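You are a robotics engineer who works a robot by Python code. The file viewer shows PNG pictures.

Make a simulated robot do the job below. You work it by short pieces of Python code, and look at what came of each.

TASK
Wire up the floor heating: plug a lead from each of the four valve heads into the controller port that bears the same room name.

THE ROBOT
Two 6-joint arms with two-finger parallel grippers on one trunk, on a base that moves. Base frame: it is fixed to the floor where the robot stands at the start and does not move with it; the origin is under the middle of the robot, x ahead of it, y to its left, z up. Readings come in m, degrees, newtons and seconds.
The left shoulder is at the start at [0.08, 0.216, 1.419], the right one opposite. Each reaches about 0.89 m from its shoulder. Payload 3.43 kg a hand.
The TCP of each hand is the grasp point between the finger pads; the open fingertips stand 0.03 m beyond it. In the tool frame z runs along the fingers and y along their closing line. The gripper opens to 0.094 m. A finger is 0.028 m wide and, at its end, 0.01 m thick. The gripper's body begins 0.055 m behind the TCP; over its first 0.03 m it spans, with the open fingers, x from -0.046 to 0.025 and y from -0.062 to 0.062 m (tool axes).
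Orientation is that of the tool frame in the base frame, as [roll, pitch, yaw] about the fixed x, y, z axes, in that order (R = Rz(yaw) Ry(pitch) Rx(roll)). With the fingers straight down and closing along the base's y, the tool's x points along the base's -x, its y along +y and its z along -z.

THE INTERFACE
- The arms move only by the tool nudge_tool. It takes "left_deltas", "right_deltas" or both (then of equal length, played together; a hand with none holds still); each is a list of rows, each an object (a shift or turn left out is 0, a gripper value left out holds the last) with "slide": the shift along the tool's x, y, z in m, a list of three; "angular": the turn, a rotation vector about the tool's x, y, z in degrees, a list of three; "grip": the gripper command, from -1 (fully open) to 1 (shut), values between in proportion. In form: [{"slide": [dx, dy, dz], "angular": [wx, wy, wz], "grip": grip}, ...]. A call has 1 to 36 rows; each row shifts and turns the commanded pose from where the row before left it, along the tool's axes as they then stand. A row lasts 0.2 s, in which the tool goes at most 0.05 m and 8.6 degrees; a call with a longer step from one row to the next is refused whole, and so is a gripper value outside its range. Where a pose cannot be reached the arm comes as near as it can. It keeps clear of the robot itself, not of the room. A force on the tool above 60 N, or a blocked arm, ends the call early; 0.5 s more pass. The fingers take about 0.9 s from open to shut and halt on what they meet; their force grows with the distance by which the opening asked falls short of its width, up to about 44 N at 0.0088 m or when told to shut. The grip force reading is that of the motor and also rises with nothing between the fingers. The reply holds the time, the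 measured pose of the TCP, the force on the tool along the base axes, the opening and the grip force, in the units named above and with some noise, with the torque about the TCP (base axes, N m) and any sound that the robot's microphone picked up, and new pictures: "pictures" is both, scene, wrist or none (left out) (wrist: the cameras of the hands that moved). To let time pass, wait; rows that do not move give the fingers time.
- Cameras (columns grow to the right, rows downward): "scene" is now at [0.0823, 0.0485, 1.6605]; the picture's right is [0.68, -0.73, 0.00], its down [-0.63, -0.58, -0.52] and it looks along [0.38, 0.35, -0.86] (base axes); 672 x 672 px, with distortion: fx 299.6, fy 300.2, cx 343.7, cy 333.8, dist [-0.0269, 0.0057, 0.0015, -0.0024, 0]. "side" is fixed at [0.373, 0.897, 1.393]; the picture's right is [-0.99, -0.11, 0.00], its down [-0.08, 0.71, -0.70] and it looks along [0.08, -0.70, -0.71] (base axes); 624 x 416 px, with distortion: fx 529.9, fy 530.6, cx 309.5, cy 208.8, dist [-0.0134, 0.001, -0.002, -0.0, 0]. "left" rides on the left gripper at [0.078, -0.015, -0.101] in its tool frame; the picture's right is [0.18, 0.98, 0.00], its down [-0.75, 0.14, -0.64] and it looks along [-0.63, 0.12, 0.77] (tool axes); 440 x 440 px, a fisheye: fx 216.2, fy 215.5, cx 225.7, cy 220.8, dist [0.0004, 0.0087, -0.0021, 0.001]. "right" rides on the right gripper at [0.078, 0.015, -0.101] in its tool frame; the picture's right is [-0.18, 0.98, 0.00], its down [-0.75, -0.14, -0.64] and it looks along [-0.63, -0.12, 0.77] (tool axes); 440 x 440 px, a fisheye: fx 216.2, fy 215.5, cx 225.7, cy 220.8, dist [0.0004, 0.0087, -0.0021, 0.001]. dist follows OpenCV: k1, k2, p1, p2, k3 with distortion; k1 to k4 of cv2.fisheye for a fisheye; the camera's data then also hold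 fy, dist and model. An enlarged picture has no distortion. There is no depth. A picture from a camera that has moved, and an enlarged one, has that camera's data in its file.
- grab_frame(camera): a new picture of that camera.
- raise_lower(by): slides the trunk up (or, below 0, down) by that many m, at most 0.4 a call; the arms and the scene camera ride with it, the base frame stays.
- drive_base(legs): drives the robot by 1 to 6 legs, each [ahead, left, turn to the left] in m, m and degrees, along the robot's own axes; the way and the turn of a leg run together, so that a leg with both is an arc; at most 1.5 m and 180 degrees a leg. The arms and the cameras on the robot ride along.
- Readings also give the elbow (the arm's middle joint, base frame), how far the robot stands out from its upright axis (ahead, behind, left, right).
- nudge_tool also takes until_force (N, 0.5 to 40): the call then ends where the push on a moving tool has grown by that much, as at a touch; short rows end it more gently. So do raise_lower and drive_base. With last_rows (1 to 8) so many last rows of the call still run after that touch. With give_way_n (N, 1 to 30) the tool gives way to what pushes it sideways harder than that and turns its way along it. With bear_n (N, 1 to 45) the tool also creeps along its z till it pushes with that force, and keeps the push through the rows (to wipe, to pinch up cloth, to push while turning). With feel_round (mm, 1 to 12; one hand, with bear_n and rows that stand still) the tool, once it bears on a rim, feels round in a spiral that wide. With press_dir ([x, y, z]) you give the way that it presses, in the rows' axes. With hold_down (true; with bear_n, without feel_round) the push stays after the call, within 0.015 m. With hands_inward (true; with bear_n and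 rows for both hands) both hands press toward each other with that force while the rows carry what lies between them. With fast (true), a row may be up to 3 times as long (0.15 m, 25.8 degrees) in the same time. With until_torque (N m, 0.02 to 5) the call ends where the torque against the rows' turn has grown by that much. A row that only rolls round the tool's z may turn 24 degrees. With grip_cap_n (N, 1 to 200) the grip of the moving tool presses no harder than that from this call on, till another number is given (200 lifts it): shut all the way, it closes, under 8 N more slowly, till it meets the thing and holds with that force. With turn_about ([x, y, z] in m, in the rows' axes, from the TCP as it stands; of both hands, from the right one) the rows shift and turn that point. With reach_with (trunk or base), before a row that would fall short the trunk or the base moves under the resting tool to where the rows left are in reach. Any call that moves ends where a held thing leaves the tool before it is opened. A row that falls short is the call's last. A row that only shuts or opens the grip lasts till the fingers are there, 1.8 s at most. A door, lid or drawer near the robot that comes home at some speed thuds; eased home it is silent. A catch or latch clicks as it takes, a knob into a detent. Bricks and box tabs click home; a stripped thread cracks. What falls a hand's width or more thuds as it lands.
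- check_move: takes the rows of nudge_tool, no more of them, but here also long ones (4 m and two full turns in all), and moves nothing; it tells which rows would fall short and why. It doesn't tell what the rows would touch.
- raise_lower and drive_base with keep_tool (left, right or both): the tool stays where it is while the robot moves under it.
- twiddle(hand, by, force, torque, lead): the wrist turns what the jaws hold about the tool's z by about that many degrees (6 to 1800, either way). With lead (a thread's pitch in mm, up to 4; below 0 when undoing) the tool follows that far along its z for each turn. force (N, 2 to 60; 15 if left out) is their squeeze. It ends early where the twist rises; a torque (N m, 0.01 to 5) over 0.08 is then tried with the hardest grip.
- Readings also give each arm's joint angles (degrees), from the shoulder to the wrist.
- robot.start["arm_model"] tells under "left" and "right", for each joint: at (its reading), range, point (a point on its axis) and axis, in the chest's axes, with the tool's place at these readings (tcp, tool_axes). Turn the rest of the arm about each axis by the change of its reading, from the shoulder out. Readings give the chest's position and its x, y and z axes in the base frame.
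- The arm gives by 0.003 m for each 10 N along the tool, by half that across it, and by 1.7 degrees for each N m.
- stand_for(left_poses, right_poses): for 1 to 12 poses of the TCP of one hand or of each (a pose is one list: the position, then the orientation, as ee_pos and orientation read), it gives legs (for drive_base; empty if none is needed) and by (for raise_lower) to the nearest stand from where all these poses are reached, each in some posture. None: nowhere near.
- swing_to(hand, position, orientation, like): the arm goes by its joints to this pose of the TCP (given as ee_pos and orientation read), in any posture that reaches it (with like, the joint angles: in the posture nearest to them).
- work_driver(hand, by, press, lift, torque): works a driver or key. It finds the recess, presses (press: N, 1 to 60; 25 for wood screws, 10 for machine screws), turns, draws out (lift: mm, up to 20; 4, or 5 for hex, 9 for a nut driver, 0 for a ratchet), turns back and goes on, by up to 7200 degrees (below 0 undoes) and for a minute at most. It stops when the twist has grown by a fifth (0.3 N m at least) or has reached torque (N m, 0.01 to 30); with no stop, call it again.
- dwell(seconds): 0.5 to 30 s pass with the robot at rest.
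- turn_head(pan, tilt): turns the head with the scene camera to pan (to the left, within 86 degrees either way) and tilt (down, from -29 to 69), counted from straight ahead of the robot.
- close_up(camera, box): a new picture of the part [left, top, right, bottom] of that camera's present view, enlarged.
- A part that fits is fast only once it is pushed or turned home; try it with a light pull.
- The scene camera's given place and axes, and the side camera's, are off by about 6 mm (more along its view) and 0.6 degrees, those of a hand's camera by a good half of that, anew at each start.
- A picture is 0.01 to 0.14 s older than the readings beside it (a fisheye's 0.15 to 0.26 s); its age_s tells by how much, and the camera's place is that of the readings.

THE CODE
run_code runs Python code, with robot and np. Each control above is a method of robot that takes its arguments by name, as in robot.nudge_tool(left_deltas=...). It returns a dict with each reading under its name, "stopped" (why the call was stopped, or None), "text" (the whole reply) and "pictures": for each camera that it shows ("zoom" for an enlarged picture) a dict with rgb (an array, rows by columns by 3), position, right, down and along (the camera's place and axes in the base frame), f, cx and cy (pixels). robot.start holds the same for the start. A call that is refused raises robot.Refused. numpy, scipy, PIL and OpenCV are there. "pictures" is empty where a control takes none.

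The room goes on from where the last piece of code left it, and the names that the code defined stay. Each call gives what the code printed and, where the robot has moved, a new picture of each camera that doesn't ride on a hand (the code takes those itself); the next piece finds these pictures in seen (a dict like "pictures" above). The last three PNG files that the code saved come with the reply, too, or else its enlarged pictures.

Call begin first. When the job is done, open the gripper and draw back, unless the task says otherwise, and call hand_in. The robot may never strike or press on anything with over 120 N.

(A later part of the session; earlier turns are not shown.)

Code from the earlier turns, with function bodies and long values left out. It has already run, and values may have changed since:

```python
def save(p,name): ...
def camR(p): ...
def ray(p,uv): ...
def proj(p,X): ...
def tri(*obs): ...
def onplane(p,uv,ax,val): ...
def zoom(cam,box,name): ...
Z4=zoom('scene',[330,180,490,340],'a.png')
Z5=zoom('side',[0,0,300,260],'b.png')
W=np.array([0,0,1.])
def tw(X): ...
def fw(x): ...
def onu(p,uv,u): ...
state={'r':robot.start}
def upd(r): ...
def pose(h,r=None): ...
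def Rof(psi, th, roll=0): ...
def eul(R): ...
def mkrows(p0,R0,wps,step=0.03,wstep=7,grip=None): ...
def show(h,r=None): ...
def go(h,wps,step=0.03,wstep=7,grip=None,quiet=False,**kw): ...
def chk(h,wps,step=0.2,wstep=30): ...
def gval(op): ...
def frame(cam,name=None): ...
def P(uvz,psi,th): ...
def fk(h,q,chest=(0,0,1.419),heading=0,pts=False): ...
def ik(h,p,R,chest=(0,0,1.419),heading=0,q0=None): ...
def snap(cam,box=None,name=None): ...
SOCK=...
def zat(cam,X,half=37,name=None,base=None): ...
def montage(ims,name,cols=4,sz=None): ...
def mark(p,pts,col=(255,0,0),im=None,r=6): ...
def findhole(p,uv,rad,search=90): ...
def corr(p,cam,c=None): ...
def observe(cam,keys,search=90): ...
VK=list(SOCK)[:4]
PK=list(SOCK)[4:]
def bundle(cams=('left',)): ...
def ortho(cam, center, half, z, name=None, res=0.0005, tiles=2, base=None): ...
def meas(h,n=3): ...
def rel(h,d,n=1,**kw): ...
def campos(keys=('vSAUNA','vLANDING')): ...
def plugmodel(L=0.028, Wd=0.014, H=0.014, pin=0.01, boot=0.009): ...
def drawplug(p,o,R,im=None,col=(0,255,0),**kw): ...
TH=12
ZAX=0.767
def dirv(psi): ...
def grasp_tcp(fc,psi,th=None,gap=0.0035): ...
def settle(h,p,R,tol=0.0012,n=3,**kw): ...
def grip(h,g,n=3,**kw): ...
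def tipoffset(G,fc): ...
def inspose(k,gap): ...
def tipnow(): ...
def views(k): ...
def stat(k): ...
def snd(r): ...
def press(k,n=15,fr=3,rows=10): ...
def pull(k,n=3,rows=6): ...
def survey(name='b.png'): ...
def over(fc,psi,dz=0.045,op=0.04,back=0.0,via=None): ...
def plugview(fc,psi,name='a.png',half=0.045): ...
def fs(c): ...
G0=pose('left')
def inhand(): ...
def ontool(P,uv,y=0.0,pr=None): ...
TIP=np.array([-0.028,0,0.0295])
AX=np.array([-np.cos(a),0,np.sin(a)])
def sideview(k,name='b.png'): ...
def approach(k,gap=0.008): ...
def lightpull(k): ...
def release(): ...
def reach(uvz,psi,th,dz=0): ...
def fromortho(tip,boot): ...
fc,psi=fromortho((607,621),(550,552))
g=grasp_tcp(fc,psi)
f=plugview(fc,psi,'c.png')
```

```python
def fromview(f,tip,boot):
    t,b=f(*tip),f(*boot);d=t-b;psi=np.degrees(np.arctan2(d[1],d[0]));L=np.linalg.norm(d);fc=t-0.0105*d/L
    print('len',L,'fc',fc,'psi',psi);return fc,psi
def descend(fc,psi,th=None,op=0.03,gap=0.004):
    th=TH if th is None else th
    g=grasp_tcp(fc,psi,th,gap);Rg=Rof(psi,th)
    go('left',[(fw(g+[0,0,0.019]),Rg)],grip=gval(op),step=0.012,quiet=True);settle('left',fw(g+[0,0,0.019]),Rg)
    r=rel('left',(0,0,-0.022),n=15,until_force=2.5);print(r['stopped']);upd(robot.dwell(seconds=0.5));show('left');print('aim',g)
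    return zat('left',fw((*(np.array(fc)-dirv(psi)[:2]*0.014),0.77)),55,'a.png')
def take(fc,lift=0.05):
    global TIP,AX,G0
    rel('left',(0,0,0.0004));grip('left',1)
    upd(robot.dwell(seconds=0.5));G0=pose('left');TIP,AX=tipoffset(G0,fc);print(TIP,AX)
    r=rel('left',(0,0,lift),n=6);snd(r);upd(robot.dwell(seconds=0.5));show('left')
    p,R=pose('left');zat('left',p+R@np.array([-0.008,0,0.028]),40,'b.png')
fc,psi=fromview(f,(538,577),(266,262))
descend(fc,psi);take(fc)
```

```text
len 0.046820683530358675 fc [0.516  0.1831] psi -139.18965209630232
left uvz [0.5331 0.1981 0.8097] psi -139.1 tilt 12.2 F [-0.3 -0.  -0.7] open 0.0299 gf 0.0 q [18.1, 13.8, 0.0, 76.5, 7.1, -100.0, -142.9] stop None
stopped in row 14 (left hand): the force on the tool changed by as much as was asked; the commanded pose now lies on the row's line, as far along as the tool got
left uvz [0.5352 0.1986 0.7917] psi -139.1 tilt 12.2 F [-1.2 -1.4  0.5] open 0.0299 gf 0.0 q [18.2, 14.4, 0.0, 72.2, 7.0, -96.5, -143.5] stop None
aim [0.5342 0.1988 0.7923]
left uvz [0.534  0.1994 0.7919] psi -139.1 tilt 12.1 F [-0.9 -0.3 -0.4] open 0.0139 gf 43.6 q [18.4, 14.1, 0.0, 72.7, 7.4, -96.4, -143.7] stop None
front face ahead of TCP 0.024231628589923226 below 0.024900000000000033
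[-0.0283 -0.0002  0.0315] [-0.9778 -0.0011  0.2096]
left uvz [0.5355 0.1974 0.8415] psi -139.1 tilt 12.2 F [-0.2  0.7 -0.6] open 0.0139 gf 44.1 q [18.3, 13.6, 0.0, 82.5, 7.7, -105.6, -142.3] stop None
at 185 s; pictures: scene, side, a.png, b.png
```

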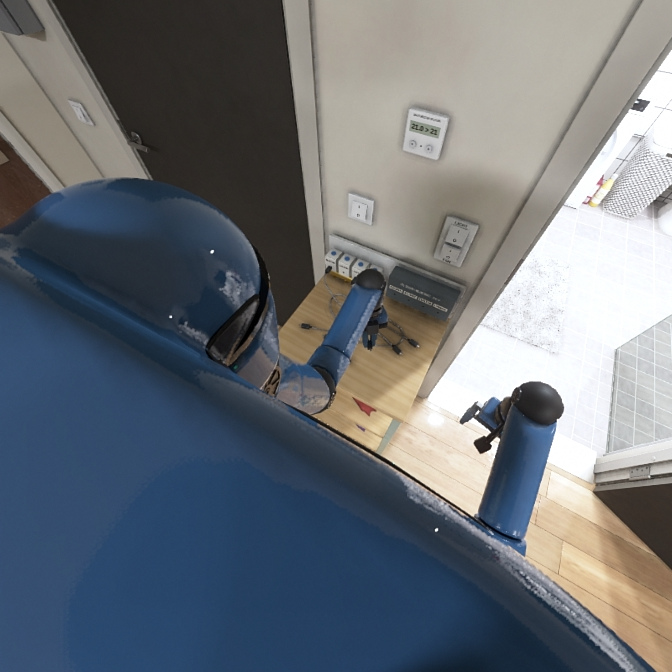

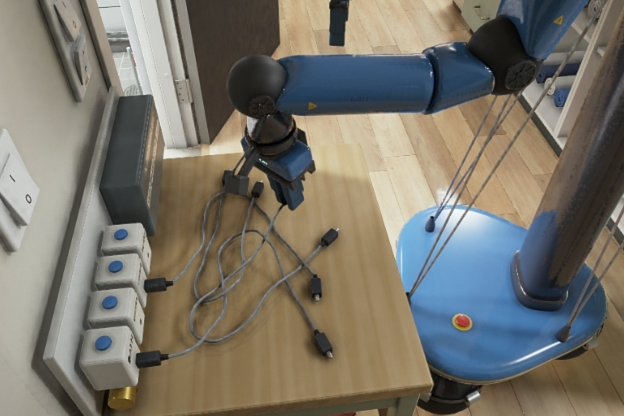

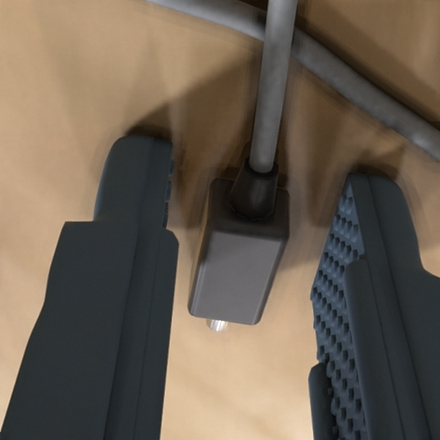

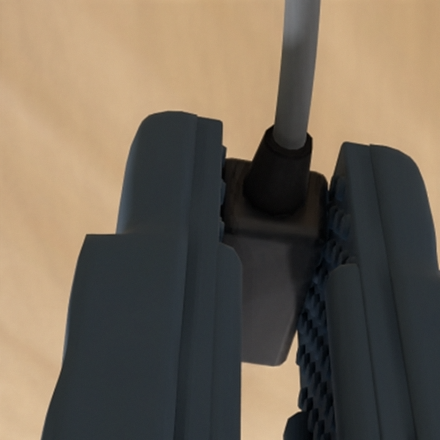

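```python
a=tw(onu(Z4,(262,503),0.74));
for uv in [(244,424),(380,478),(514,532),(229,512)]: print(tw(onu(Z4,uv,0.74))-a)
print(tw(onu(corr(Z5,'side'),(236,292),0.7396)),tw(onu(corr(Z5,'side'),(255,151),0.7396)))
go('left',[(fw((0.58,0.175,0.85)),Rof(-95,TH)),(fw((0.625,0.18,0.857)),Rof(-45,TH)),(fw((0.66,0.2,0.858)),Rof(0,TH))],step=0.015,wstep=5)
approach('pSAUNA',0.014);S=sideview('pSAUNA')
zat('side',fw((0.73,0.2,0.88)),75,'a.png');
```

```text
[0.     0.0287 0.0838]
[ 0.     -0.0861  0.0856]
[ 0.     -0.1927  0.0865]
[ 0.      0.0269 -0.0297]
[0.7396 0.2342 0.9109] [0.7396 0.0232 0.9161]
left uvz [0.659  0.2029 0.8594] psi 0.3 tilt 11.8 F [-0.1 -0.7  0.1] open 0.0139 gf 44.5 q [14.9, 21.9, 0.0, 73.4, 0.3, -83.4, -1.0] stop None
left uvz [0.6919 0.1969 0.8538] psi 0.1 tilt 12.0 F [-0.6  0.4  0.5] open 0.0139 gf 43.9 q [14.3, 28.0, 0.0, 62.9, 0.2, -78.9, -0.6] stop None
left uvz [0.6911 0.2011 0.857 ] psi 0.3 tilt 12.2 F [ 0.2 -0.6 -0.3] open 0.0139 gf 43.8 q [14.5, 27.5, 0.0, 64.2, 0.1, -79.5, -0.7] stop None
tip-sock mm [-14.3338   1.2496   0.2038] F [ 0.3 -1.1  0.1] T [-0.01  0.    0.  ] open 0.0139
hole px [360. 459.] tip px [526. 453.] px/mm u,v,z [array([-11.6,   1. ]), array([-0.9,  8. ]), array([-2.3, -8.1])]
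at 196 s; pictures: scene, side, b.png, a.png
```

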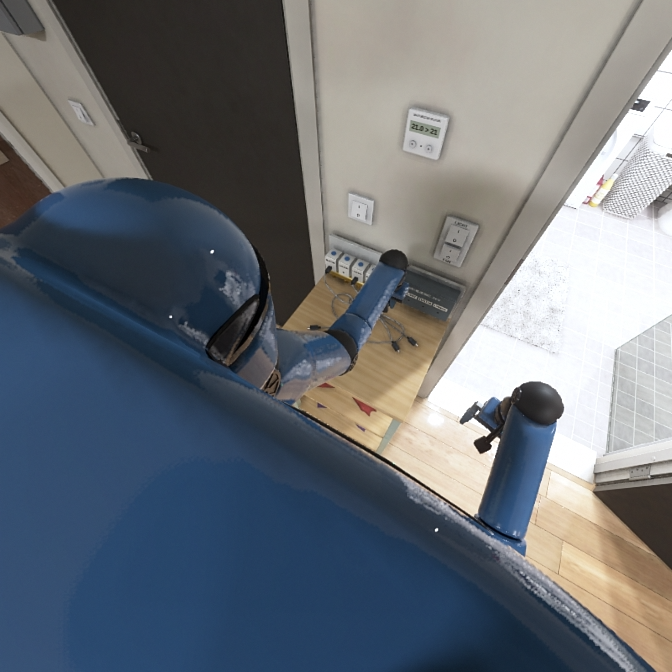

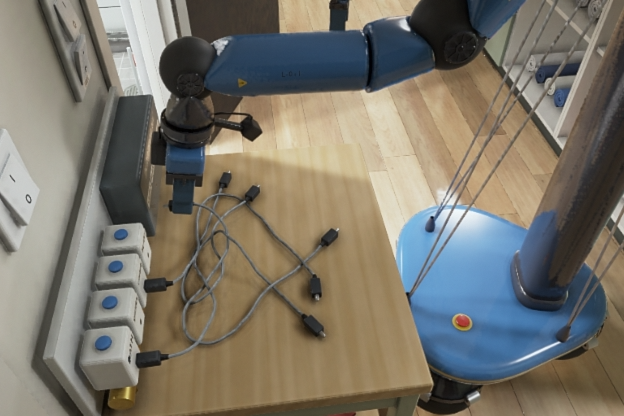

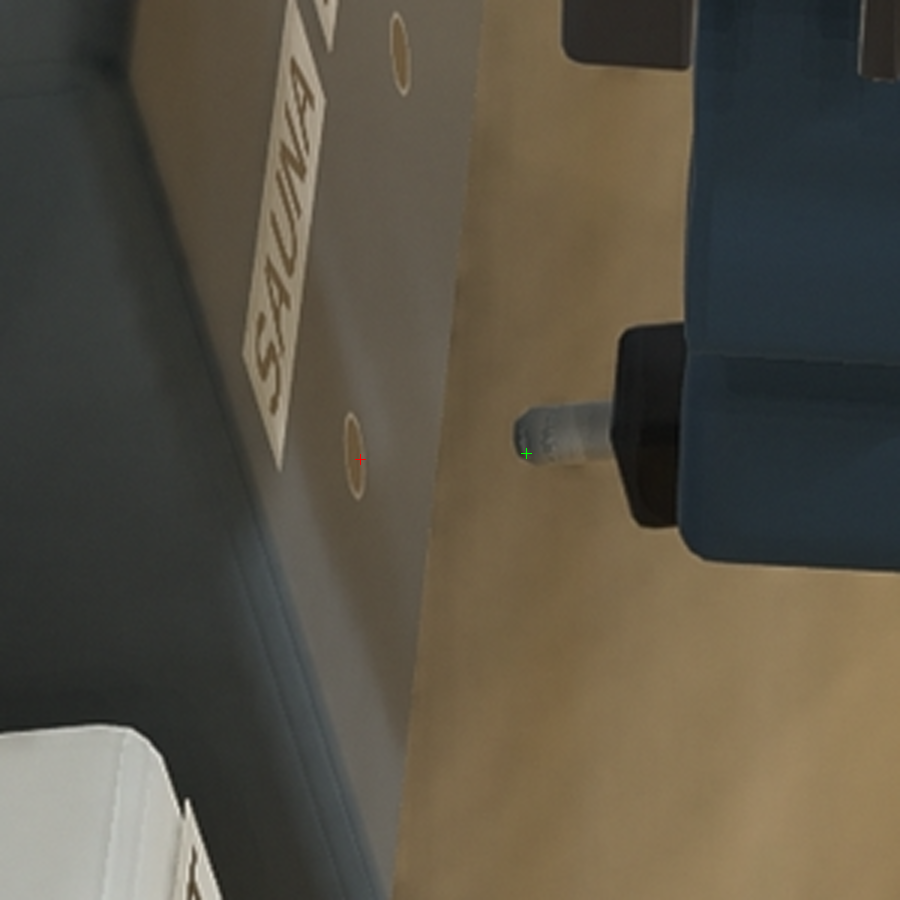

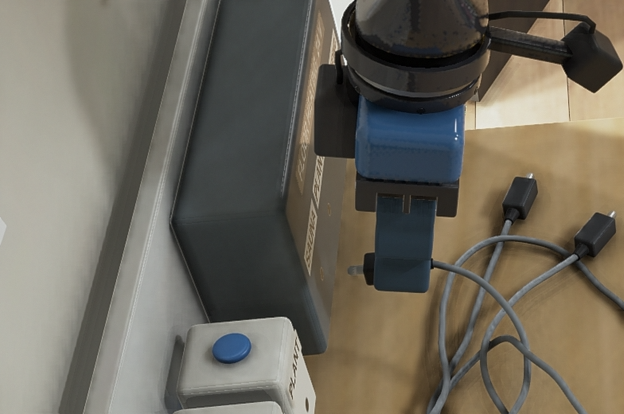

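```python
Sx=corr(zat('side',fw((0.73,0.2,0.88)),75),'side')
for y in (0.01,0.015,0.02):
    print(y,ontool(Sx,(316,153),y),ontool(Sx,(355,157),y))
print('rail',ontool(Sx,(355,209),0.062),ontool(Sx,(456,216),0.062),'finger',ontool(Sx,(376,290),0.016),ontool(Sx,(426,292),0.016))
p,R=pose('left')
Sy=corr(zat('side',p+R@np.array([-0.03,0,-0.06]),36,'a.png',base=corr(frame('side'),'side')),'side')
```

```text
0.01 [-0.046   0.01   -0.0604] [-0.0273  0.01   -0.0598]
0.015 [-0.0457  0.015  -0.0646] [-0.0271  0.015  -0.064 ]
0.02 [-0.0454  0.02   -0.0688] [-0.027   0.02   -0.0682]
rail [-0.0247  0.062  -0.0716] [ 0.022   0.062  -0.0717] finger [-0.0134  0.016   0.0272] [0.013  0.016  0.0266]
at 196 s; pictures: a.png
```

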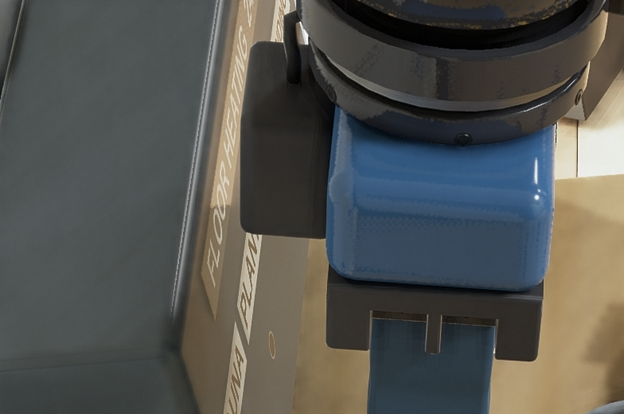

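```python
r=rel('left',(0.024,-0.0005,0),n=22,until_force=5);snd(r);stat('pSAUNA');show('left')
S=sideview('pSAUNA')
```

```text
> stopped in row 18 (left hand): the force on the tool changed by as much as was asked; the commanded pose now lies on the row's line, as far along as the tool got
tip-sock mm [2.236  2.0598 0.9846] F [ 0.7  1.6 -1.5] T [0.06 0.05 0.05] open 0.0139
left uvz [0.7076 0.2019 0.8576] psi 0.4 tilt 12.0 F [ 0.7  1.6 -1.5] open 0.0139 gf 44.3 q [14.6, 31.1, 0.0, 58.5, 0.0, -77.5, -0.5] stop None
hole px [360. 459.] tip px [330. 470.] px/mm u,v,z [array([-11.6,   1. ]), array([-0.9,  8. ]), array([-2.3, -8.1])]
at 201 s; pictures: scene, side, b.png
```

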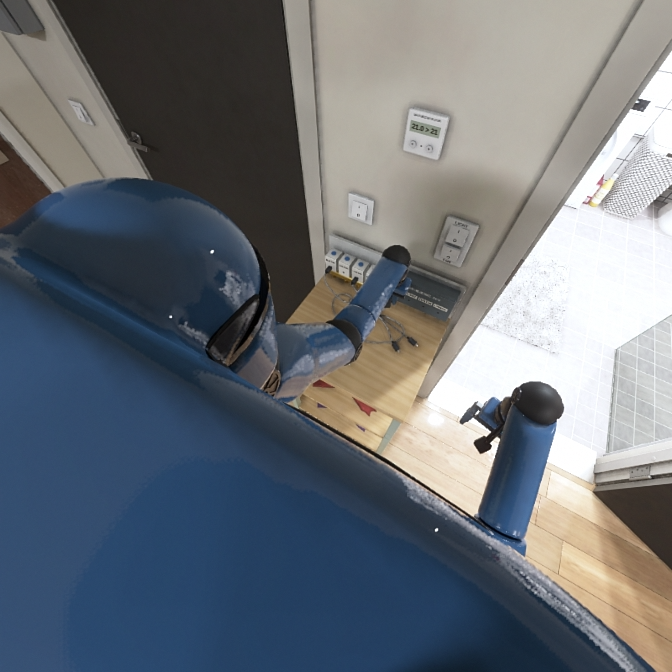

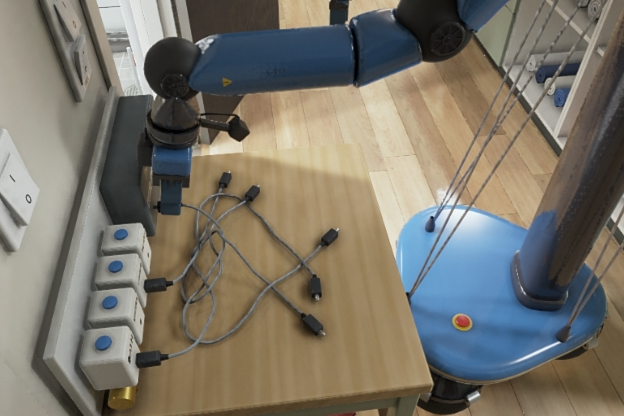

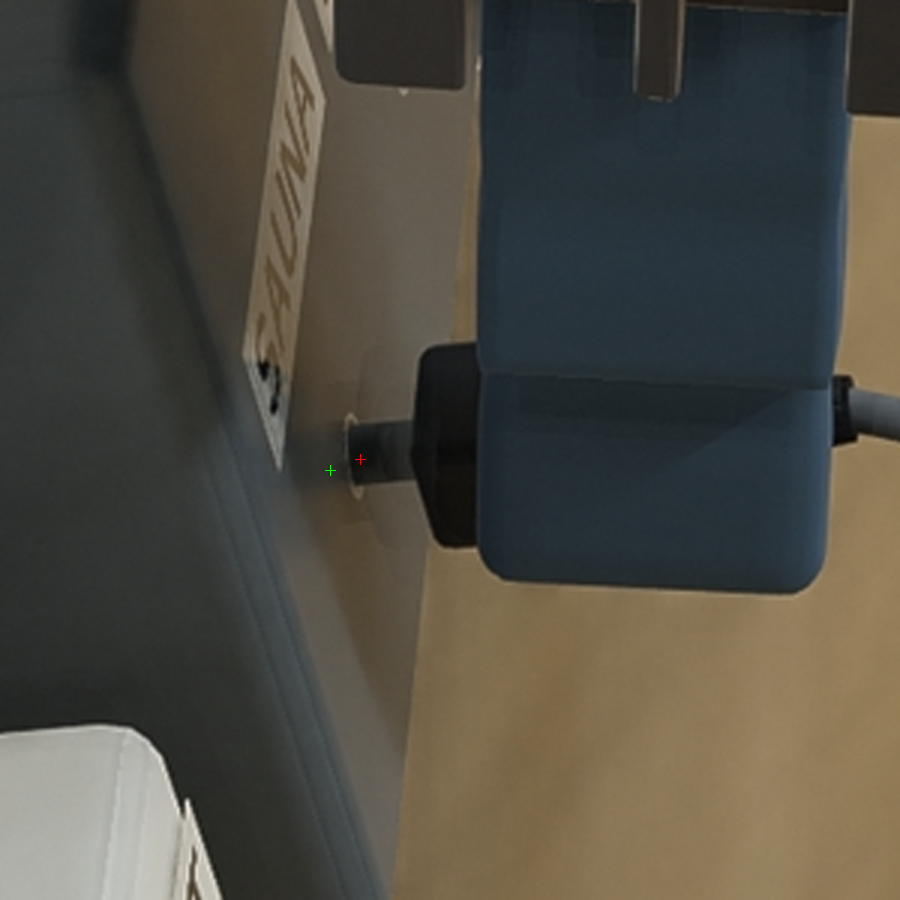

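```python
def finish(k):
    r=press(k,n=14,fr=2);show('left')
    if 'snap' in r['text']:
        lightpull(k)
        if (tw(tipnow())-SOCK[k])[0]>0.004:
            release();survey();sideview(k,'a.png');return True
    sideview(k,'a.png');return False
print(finish('pSAUNA'))
```

```text
> the left tool went since the first touch: [0.006, 0.002, 0.0006]
  > heard: snap
  > stopped in row 10 (left hand): it sank and bears again, or is held from two sides; the commanded pose is now the measured one
F [-0.5  1.3  0.9] t 211.7
tip-sock mm [7.4804 1.1228 1.7529] F [-1.4  1.   1.7] T [ 0.02 -0.   -0.01] open 0.0139
left uvz [0.7136 0.2014 0.8593] psi 0.7 tilt 10.4 F [-1.4  1.   1.7] open 0.0139 gf 44.2 q [15.2, 34.0, 0.0, 53.6, 1.6, -77.3, -1.0] stop None
  > stopped in row 10 (left hand): the force on the tool changed by as much as was asked; the commanded pose now lies on the row's line, as far along as the tool got
tip-sock mm [7.4593 1.1642 1.6962] F [2.  0.6 1.7] T [ 0.07 -0.09  0.04] open 0.0139
left uvz [0.7137 0.2013 0.8589] psi 0.7 tilt 10.3 F [-0.1 -0.6  0.1] open 0.0318 gf 0.0 q [15.2, 33.9, 0.0, 53.8, 1.8, -77.3, -1.0] stop None
left uvz [0.7049 0.2018 0.9024] psi 0.7 tilt 10.4 F [-0.4  0.6  1. ] open 0.0318 gf 0.0 q [15.3, 31.4, 0.0, 65.9, 1.7, -86.9, -0.8] stop None
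left uvz [0.6009 0.2482 0.9204] psi -0.2 tilt 11.8 F [-0.2 -0.6 -0.1] open 0.0937 gf 0.1 q [21.4, 13.9, 0.0, 96.2, 1.8, -98.4, -7.5] stop None
hole px [360. 459.] tip px [1486.  197.] px/mm u,v,z [array([-11.6,   1. ]), array([-0.9,  8. ]), array([-2.3, -8.1])]
True
at 220 s; pictures: scene, side, b.png, a.png
```

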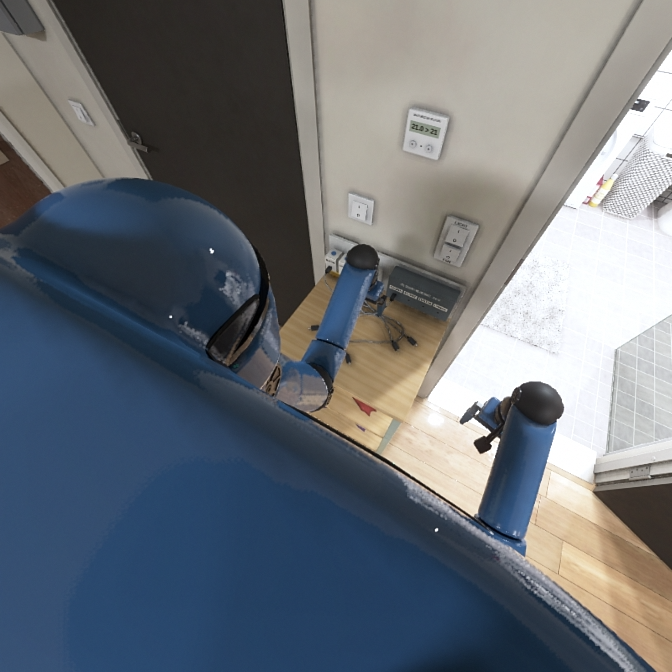

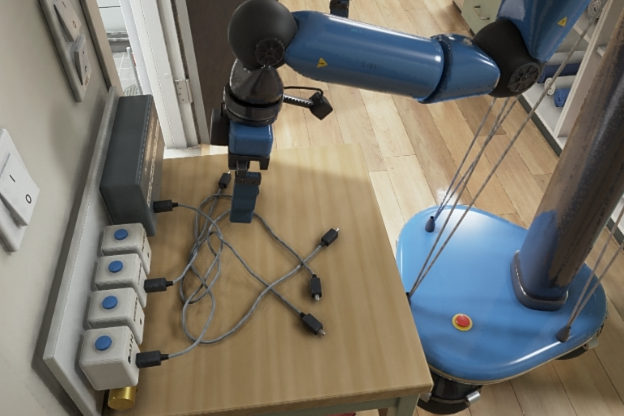

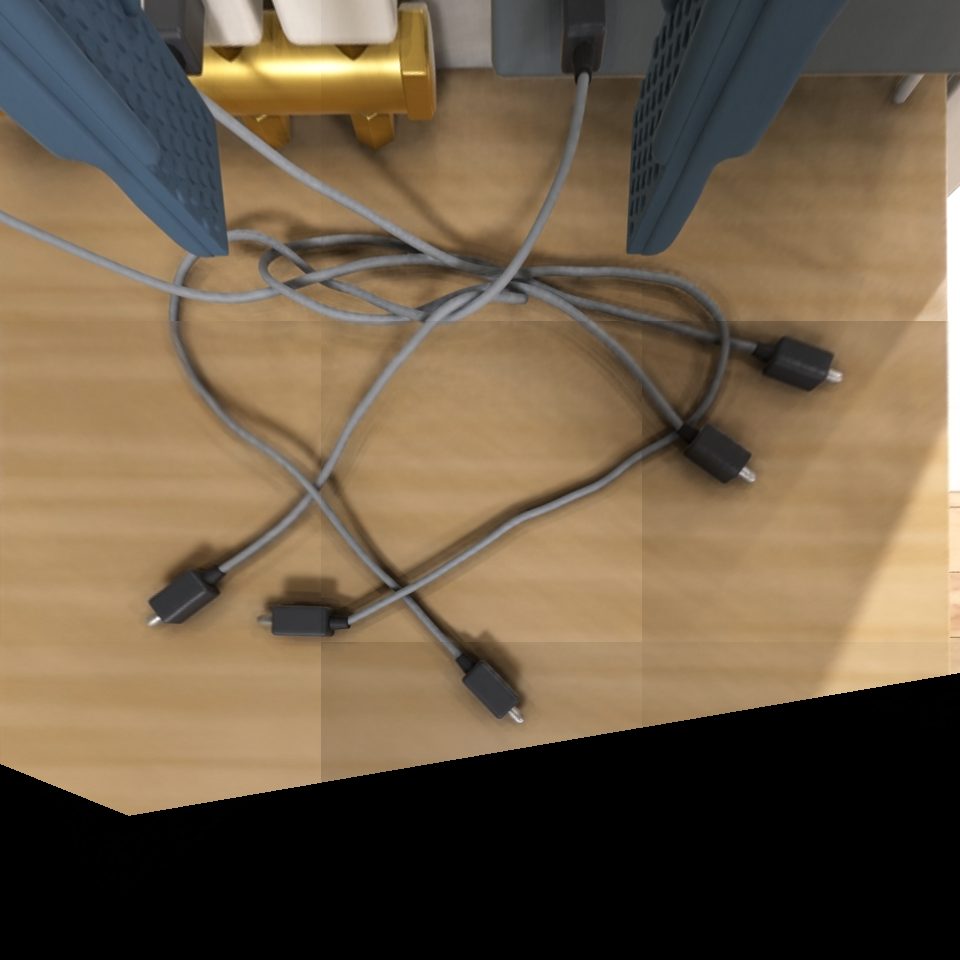

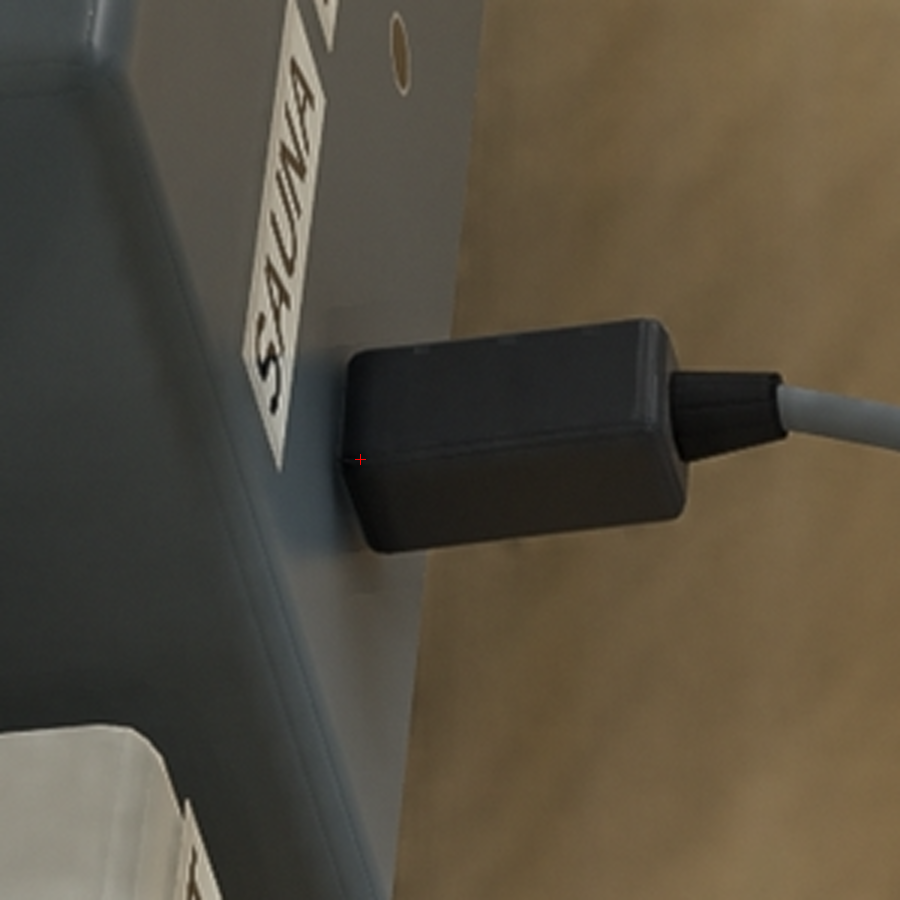

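```python
fc,psi=fromortho((755,479),(682,427));print(fc,psi)
over(fc,psi)
Pb=corr(zat('left',fw((*(fc-dirv(psi)[:2]*0.014),0.767)),50,'b.png'),'left')
f=plugview(fc,psi,'c.png')
S=corr(zat('side',fw((*(fc-dirv(psi)[:2]*0.014),0.767)),36,'a.png'),'side')
```

```text
len 0.04481350242951336
[0.5863 0.1106] -125.46336424154063
left uvz [0.6033 0.1307 0.8374] psi -125.4 tilt 12.0 F [-0.4 -0.3  0.2] open 0.0403 gf 0.0 q [10.7, 23.9, 0.0, 66.6, 10.3, -96.7, -122.0] stop None
at 225 s; pictures: scene, side, b.png, c.png, a.png
```

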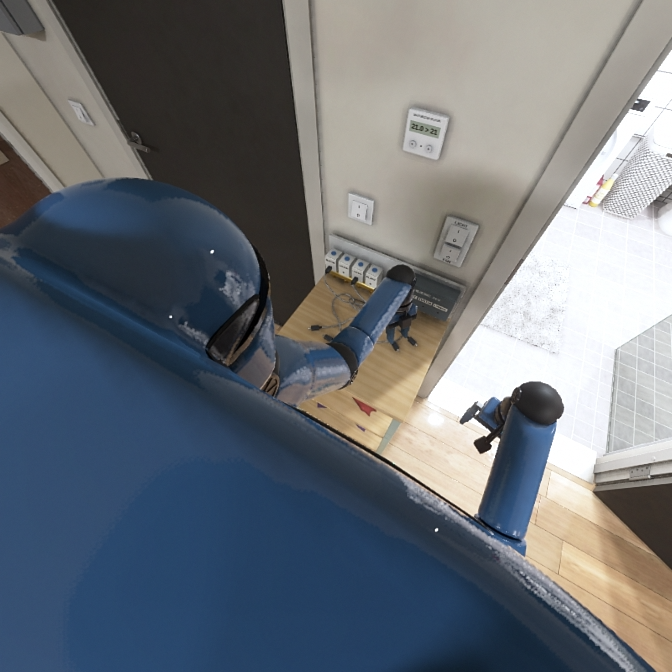

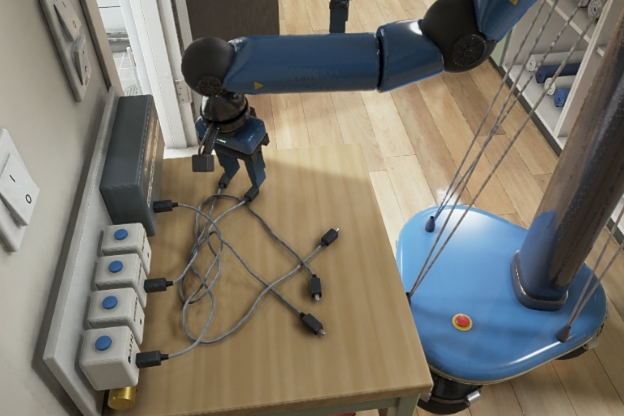

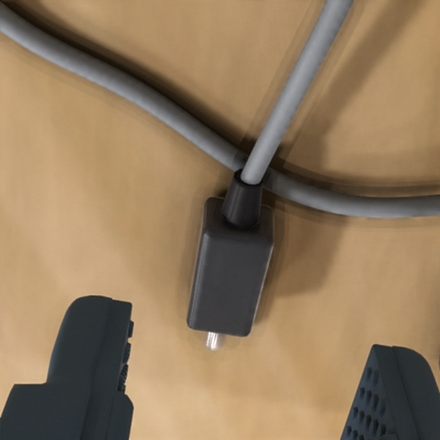

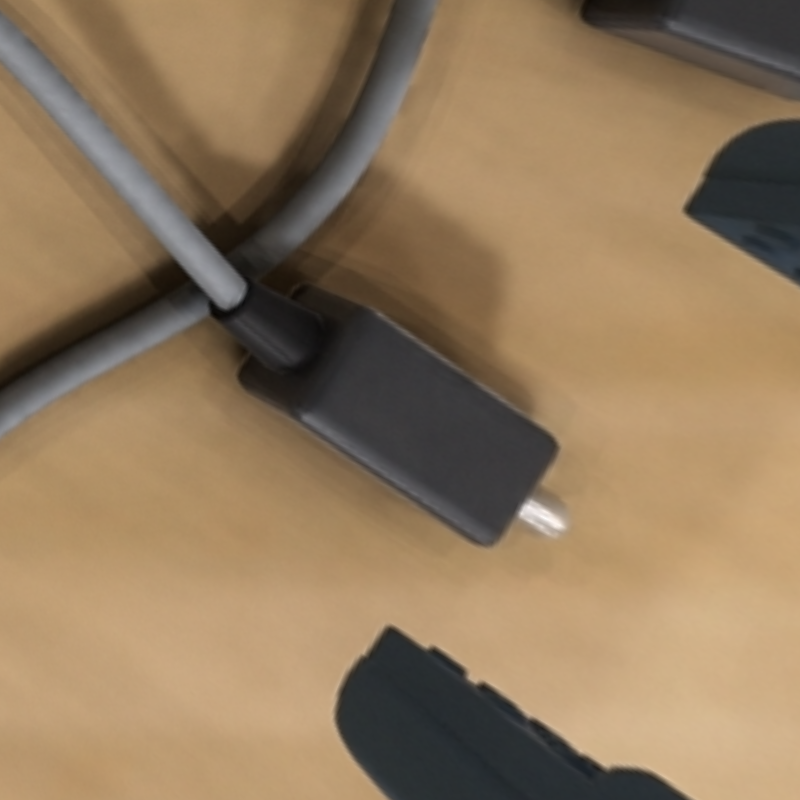

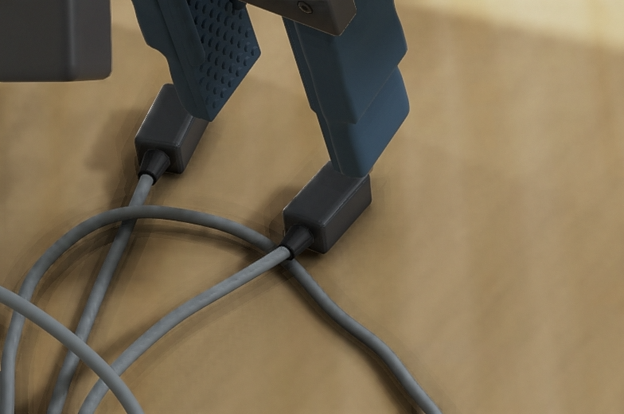

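```python
fc,psi=fromview(f,(566,527),(228,298))
descend(fc,psi,op=0.026,gap=0.004-0.009)
g=grasp_tcp(fc,psi,TH,0.004);d=g-tw(pose('left')[0]);d[2]=0.0003
r=rel('left',d,n=6,until_force=4);print(r['stopped']);upd(robot.dwell(seconds=0.5));show('left');print(g)
zat('left',fw((*(np.array(fc)-dirv(psi)[:2]*0.02),0.77)),55,'b.png');
```

```text
len 0.04593045864401966 fc [0.586  0.1121] psi -124.11822095210727
left uvz [0.595  0.1242 0.8093] psi -123.8 tilt 12.0 F [0.5 0.4 0.4] open 0.0266 gf 0.2 q [9.9, 23.1, 0.0, 62.6, 10.4, -91.6, -120.4] stop None
stopped in row 15 (left hand): the force on the tool changed by as much as was asked; the commanded pose now lies on the row's line, as far along as the tool got
left uvz [0.594  0.1241 0.7922] psi -123.7 tilt 12.1 F [-0.9 -0.9  1.3] open 0.0267 gf 0.3 q [10.0, 24.0, 0.0, 57.9, 10.5, -88.0, -121.1] stop None
aim [0.5944 0.1244 0.7923]
stopped in row 3 (left hand): the force on the tool changed by as much as was asked; the commanded pose now lies on the row's line, as far along as the tool got
left uvz [0.5936 0.1246 0.7921] psi -123.7 tilt 12.1 F [0.1 0.1 3.3] open 0.0267 gf 0.1 q [10.1, 24.0, 0.0, 57.9, 10.5, -87.9, -121.2] stop None
[0.5994 0.1319 0.7923]
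at 235 s; pictures: scene, side, a.png, b.png
```

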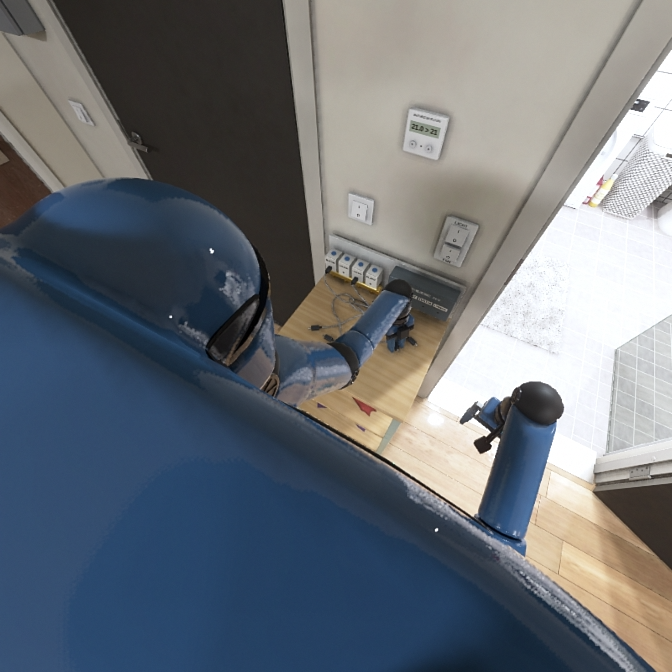

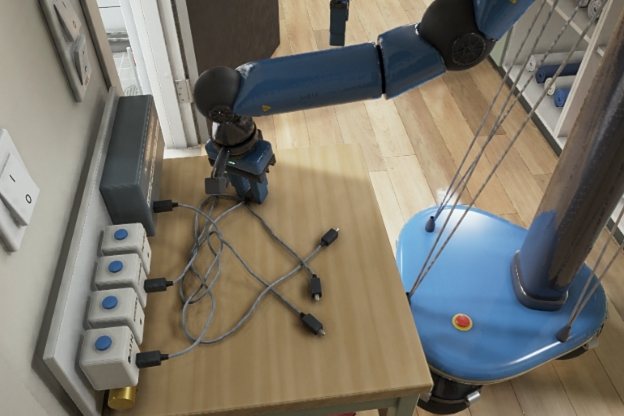

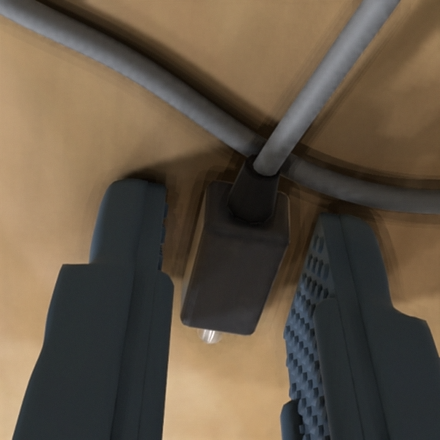

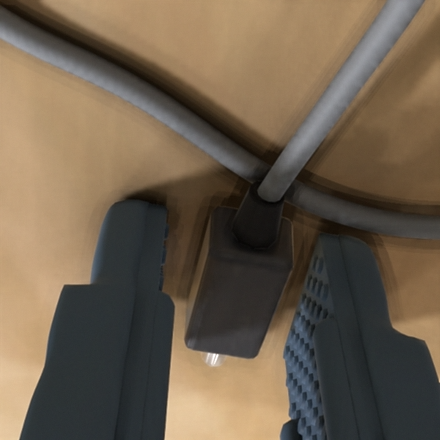

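```python
rel('left',(0,0,0.0013));upd(robot.dwell(seconds=0.5));show('left')
d=g-tw(pose('left')[0]);d[2]=0.0002
r=rel('left',d,n=6,until_force=4);print(r['stopped']);upd(robot.dwell(seconds=0.5));show('left');print(g)
zat('left',fw((*(np.array(fc)-dirv(psi)[:2]*0.02),0.77)),55,'b.png');
```

```text
left uvz [0.5948 0.1256 0.7929] psi -123.7 tilt 12.1 F [0.5 0.2 0.1] open 0.0266 gf 0.0 q [10.1, 23.9, 0.0, 58.3, 10.5, -88.2, -121.2] stop None
None
left uvz [0.5978 0.1312 0.7929] psi -123.7 tilt 12.1 F [-0.9  0.2  0.3] open 0.0266 gf 0.0 q [10.8, 24.6, 0.0, 57.3, 10.5, -88.0, -121.9] stop None
[0.5994 0.1319 0.7923]
at 238 s; pictures: scene, side, b.png
```

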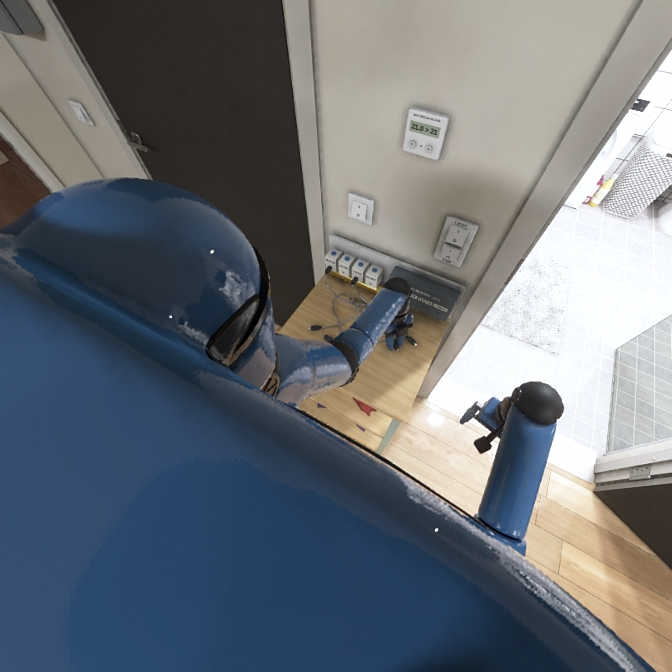

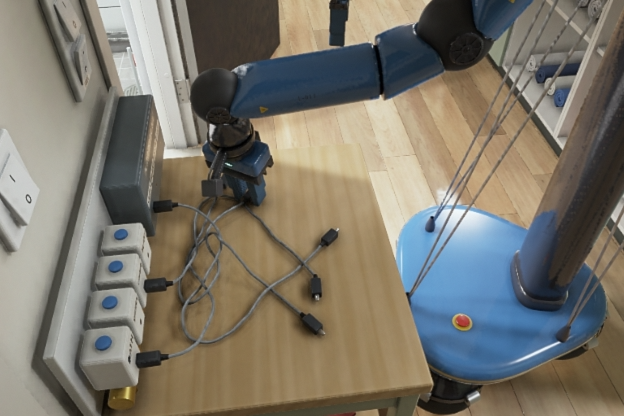

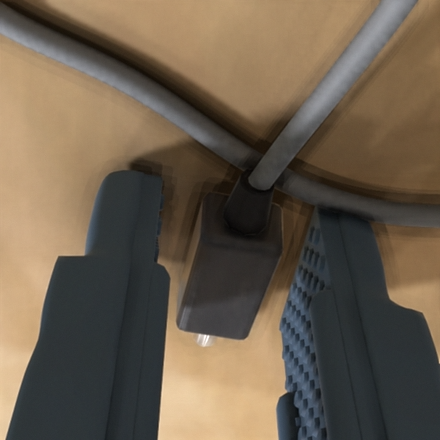

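```python
r=rel('left',-dirv(psi)*0.004,n=4,until_force=4);print(r['stopped']);upd(robot.dwell(seconds=0.5));show('left')
Pc=corr(zat('left',fw((*(np.array(fc)-dirv(psi)[:2]*0.02),0.77)),55),'left')
x=fw(dirv(psi));Rp=np.stack([x,np.cross(W,x),W],1)
montage([Pc['rgb'],drawplug(Pc,fw((*fc,ZAX)),Rp,L=0.027)],'b.png',2)
```

```text
None
left uvz [0.6009 0.1333 0.7925] psi -123.7 tilt 12.1 F [ 1.2 -0.1 -0.1] open 0.0266 gf 0.0 q [11.2, 25.1, 0.0, 56.3, 10.4, -87.7, -122.3] stop None
at 239 s; pictures: scene, side, b.png
```

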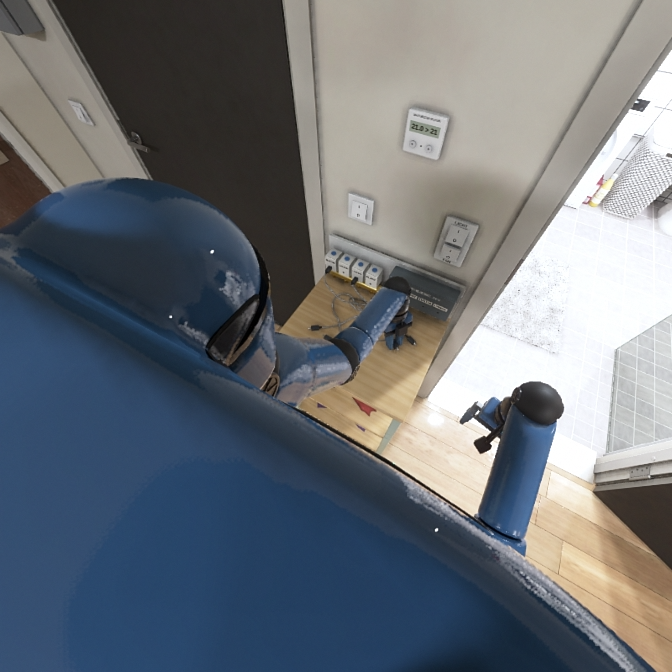

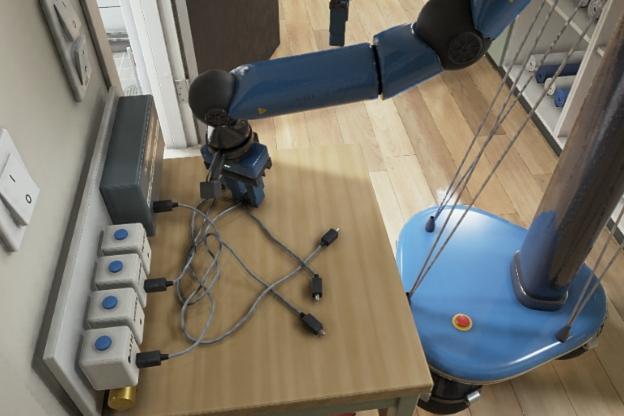

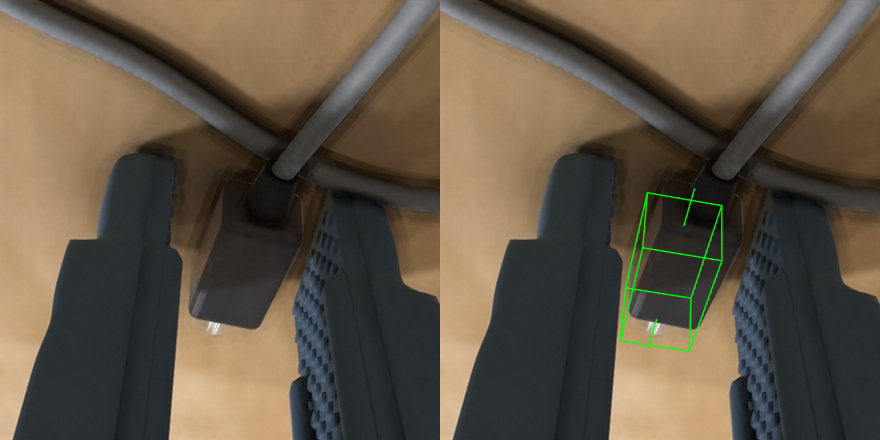

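```python
fc2=np.array(fc)-dirv(psi)[:2]*0.004
take(fc2)
H=corr(zat('left',pose('left')[0]+pose('left')[1]@np.array([-0.008,0,0.028]),40),'left')
p,R=pose('left');o=p+R@(TIP-AX*0.010);x=R@AX;y=R[:,1];Rp=np.stack([x,y,np.cross(x,y)],1)
montage([H['rgb'],drawplug(H,o,Rp,L=0.027)],'b.png',2)
```

```text
left uvz [0.6011 0.1333 0.7927] psi -123.7 tilt 12.1 F [ 0.2 -0.7  0.4] open 0.0137 gf 44.6 q [11.2, 25.2, 0.0, 56.3, 10.4, -87.7, -122.3] stop None
front face ahead of TCP 0.022057791041548955 below 0.025699999999999945
[-0.026  -0.0001  0.0318] [-0.9778 -0.0004  0.2096]
left uvz [0.6014 0.1336 0.846 ] psi -123.7 tilt 12.1 F [0.7 0.2 1.3] open 0.0137 gf 44.4 q [11.2, 23.3, 0.0, 68.6, 10.5, -98.0, -120.5] stop None
at 244 s; pictures: scene, side, b.png
```

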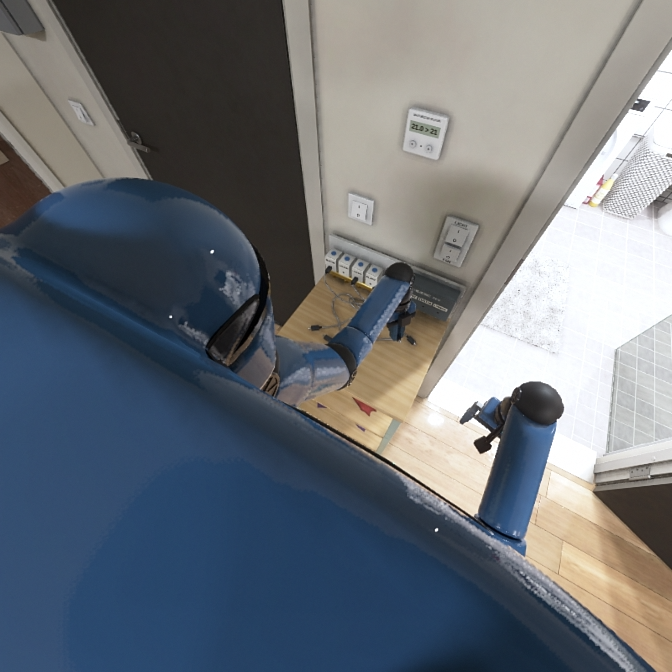

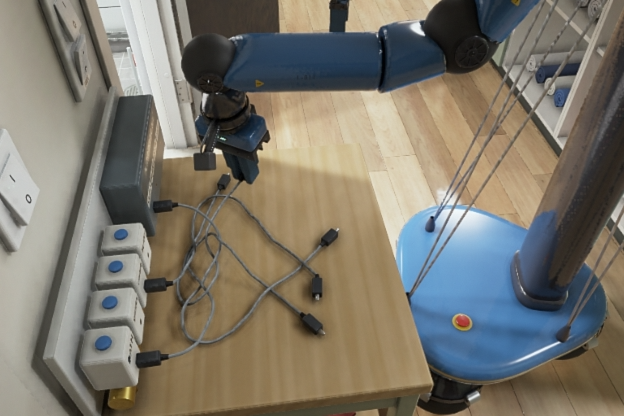

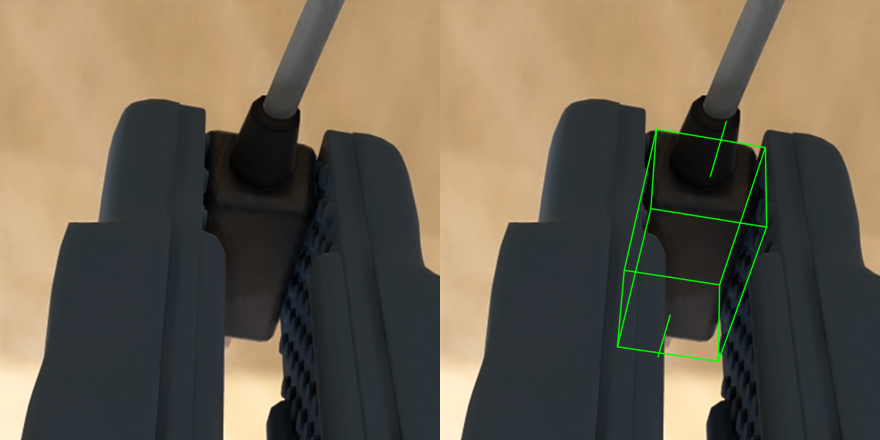

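```python
TIP=np.array([-0.026,0,0.031])
print(reach((0.72,0.293,0.86),0,8))
go('left',[(fw((0.60,0.18,0.862)),Rof(-85,TH)),(fw((0.615,0.25,0.865)),Rof(-35,TH)),(fw((0.655,0.293,0.865)),Rof(0,TH))],step=0.015,wstep=5)
r=upd(robot.raise_lower(by=-0.04,keep_tool='left'));snd(r);show('left')
for k in VK: SOCK[k]=tuple(np.array(SOCK[k])+[0,0.0005,0.0013])
for k in PK: SOCK[k]=tuple(np.array(SOCK[k])+[0,0.001,0.0005])
approach('vPLANT',0.008);S=sideview('vPLANT')
```

```text
(array([ 24.,  40.,  43.,   1., -75., -10.]), 0.0)
left uvz [0.6564 0.2935 0.8625] psi -0.0 tilt 12.0 F [-0.6  0.8 -1.2] open 0.0137 gf 43.7 q [25.4, 22.9, 0.0, 72.6, 2.1, -83.6, -11.9] stop None
left uvz [0.6566 0.2933 0.8628] psi -0.1 tilt 12.0 F [ 0.1 -0.2 -0.4] open 0.0137 gf 43.9 q [25.4, 23.2, 0.0, 79.0, 2.1, -90.4, -11.7] stop None
left uvz [0.6993 0.2926 0.8577] psi -0.2 tilt 11.9 F [-0.4 -0.3 -0.1] open 0.0137 gf 44.0 q [24.6, 31.0, 0.0, 65.4, 2.6, -84.9, -11.1] stop None
left uvz [0.699  0.2931 0.8584] psi -0.0 tilt 12.2 F [0.3 0.5 0.2] open 0.0137 gf 44.5 q [24.5, 31.0, 0.0, 65.4, 2.4, -84.4, -11.0] stop None
tip-sock mm [-9.473  -0.4461  1.2788] F [-1.1 -0.2  0.6] T [ 0.03 -0.02 -0.01] open 0.0137
hole px [360. 460.] tip px [478. 434.] px/mm u,v,z [array([-12.7,   1.2]), array([-1.1,  9.5]), array([-2.6, -8.1])]
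at 256 s; pictures: scene, side, b.png
```

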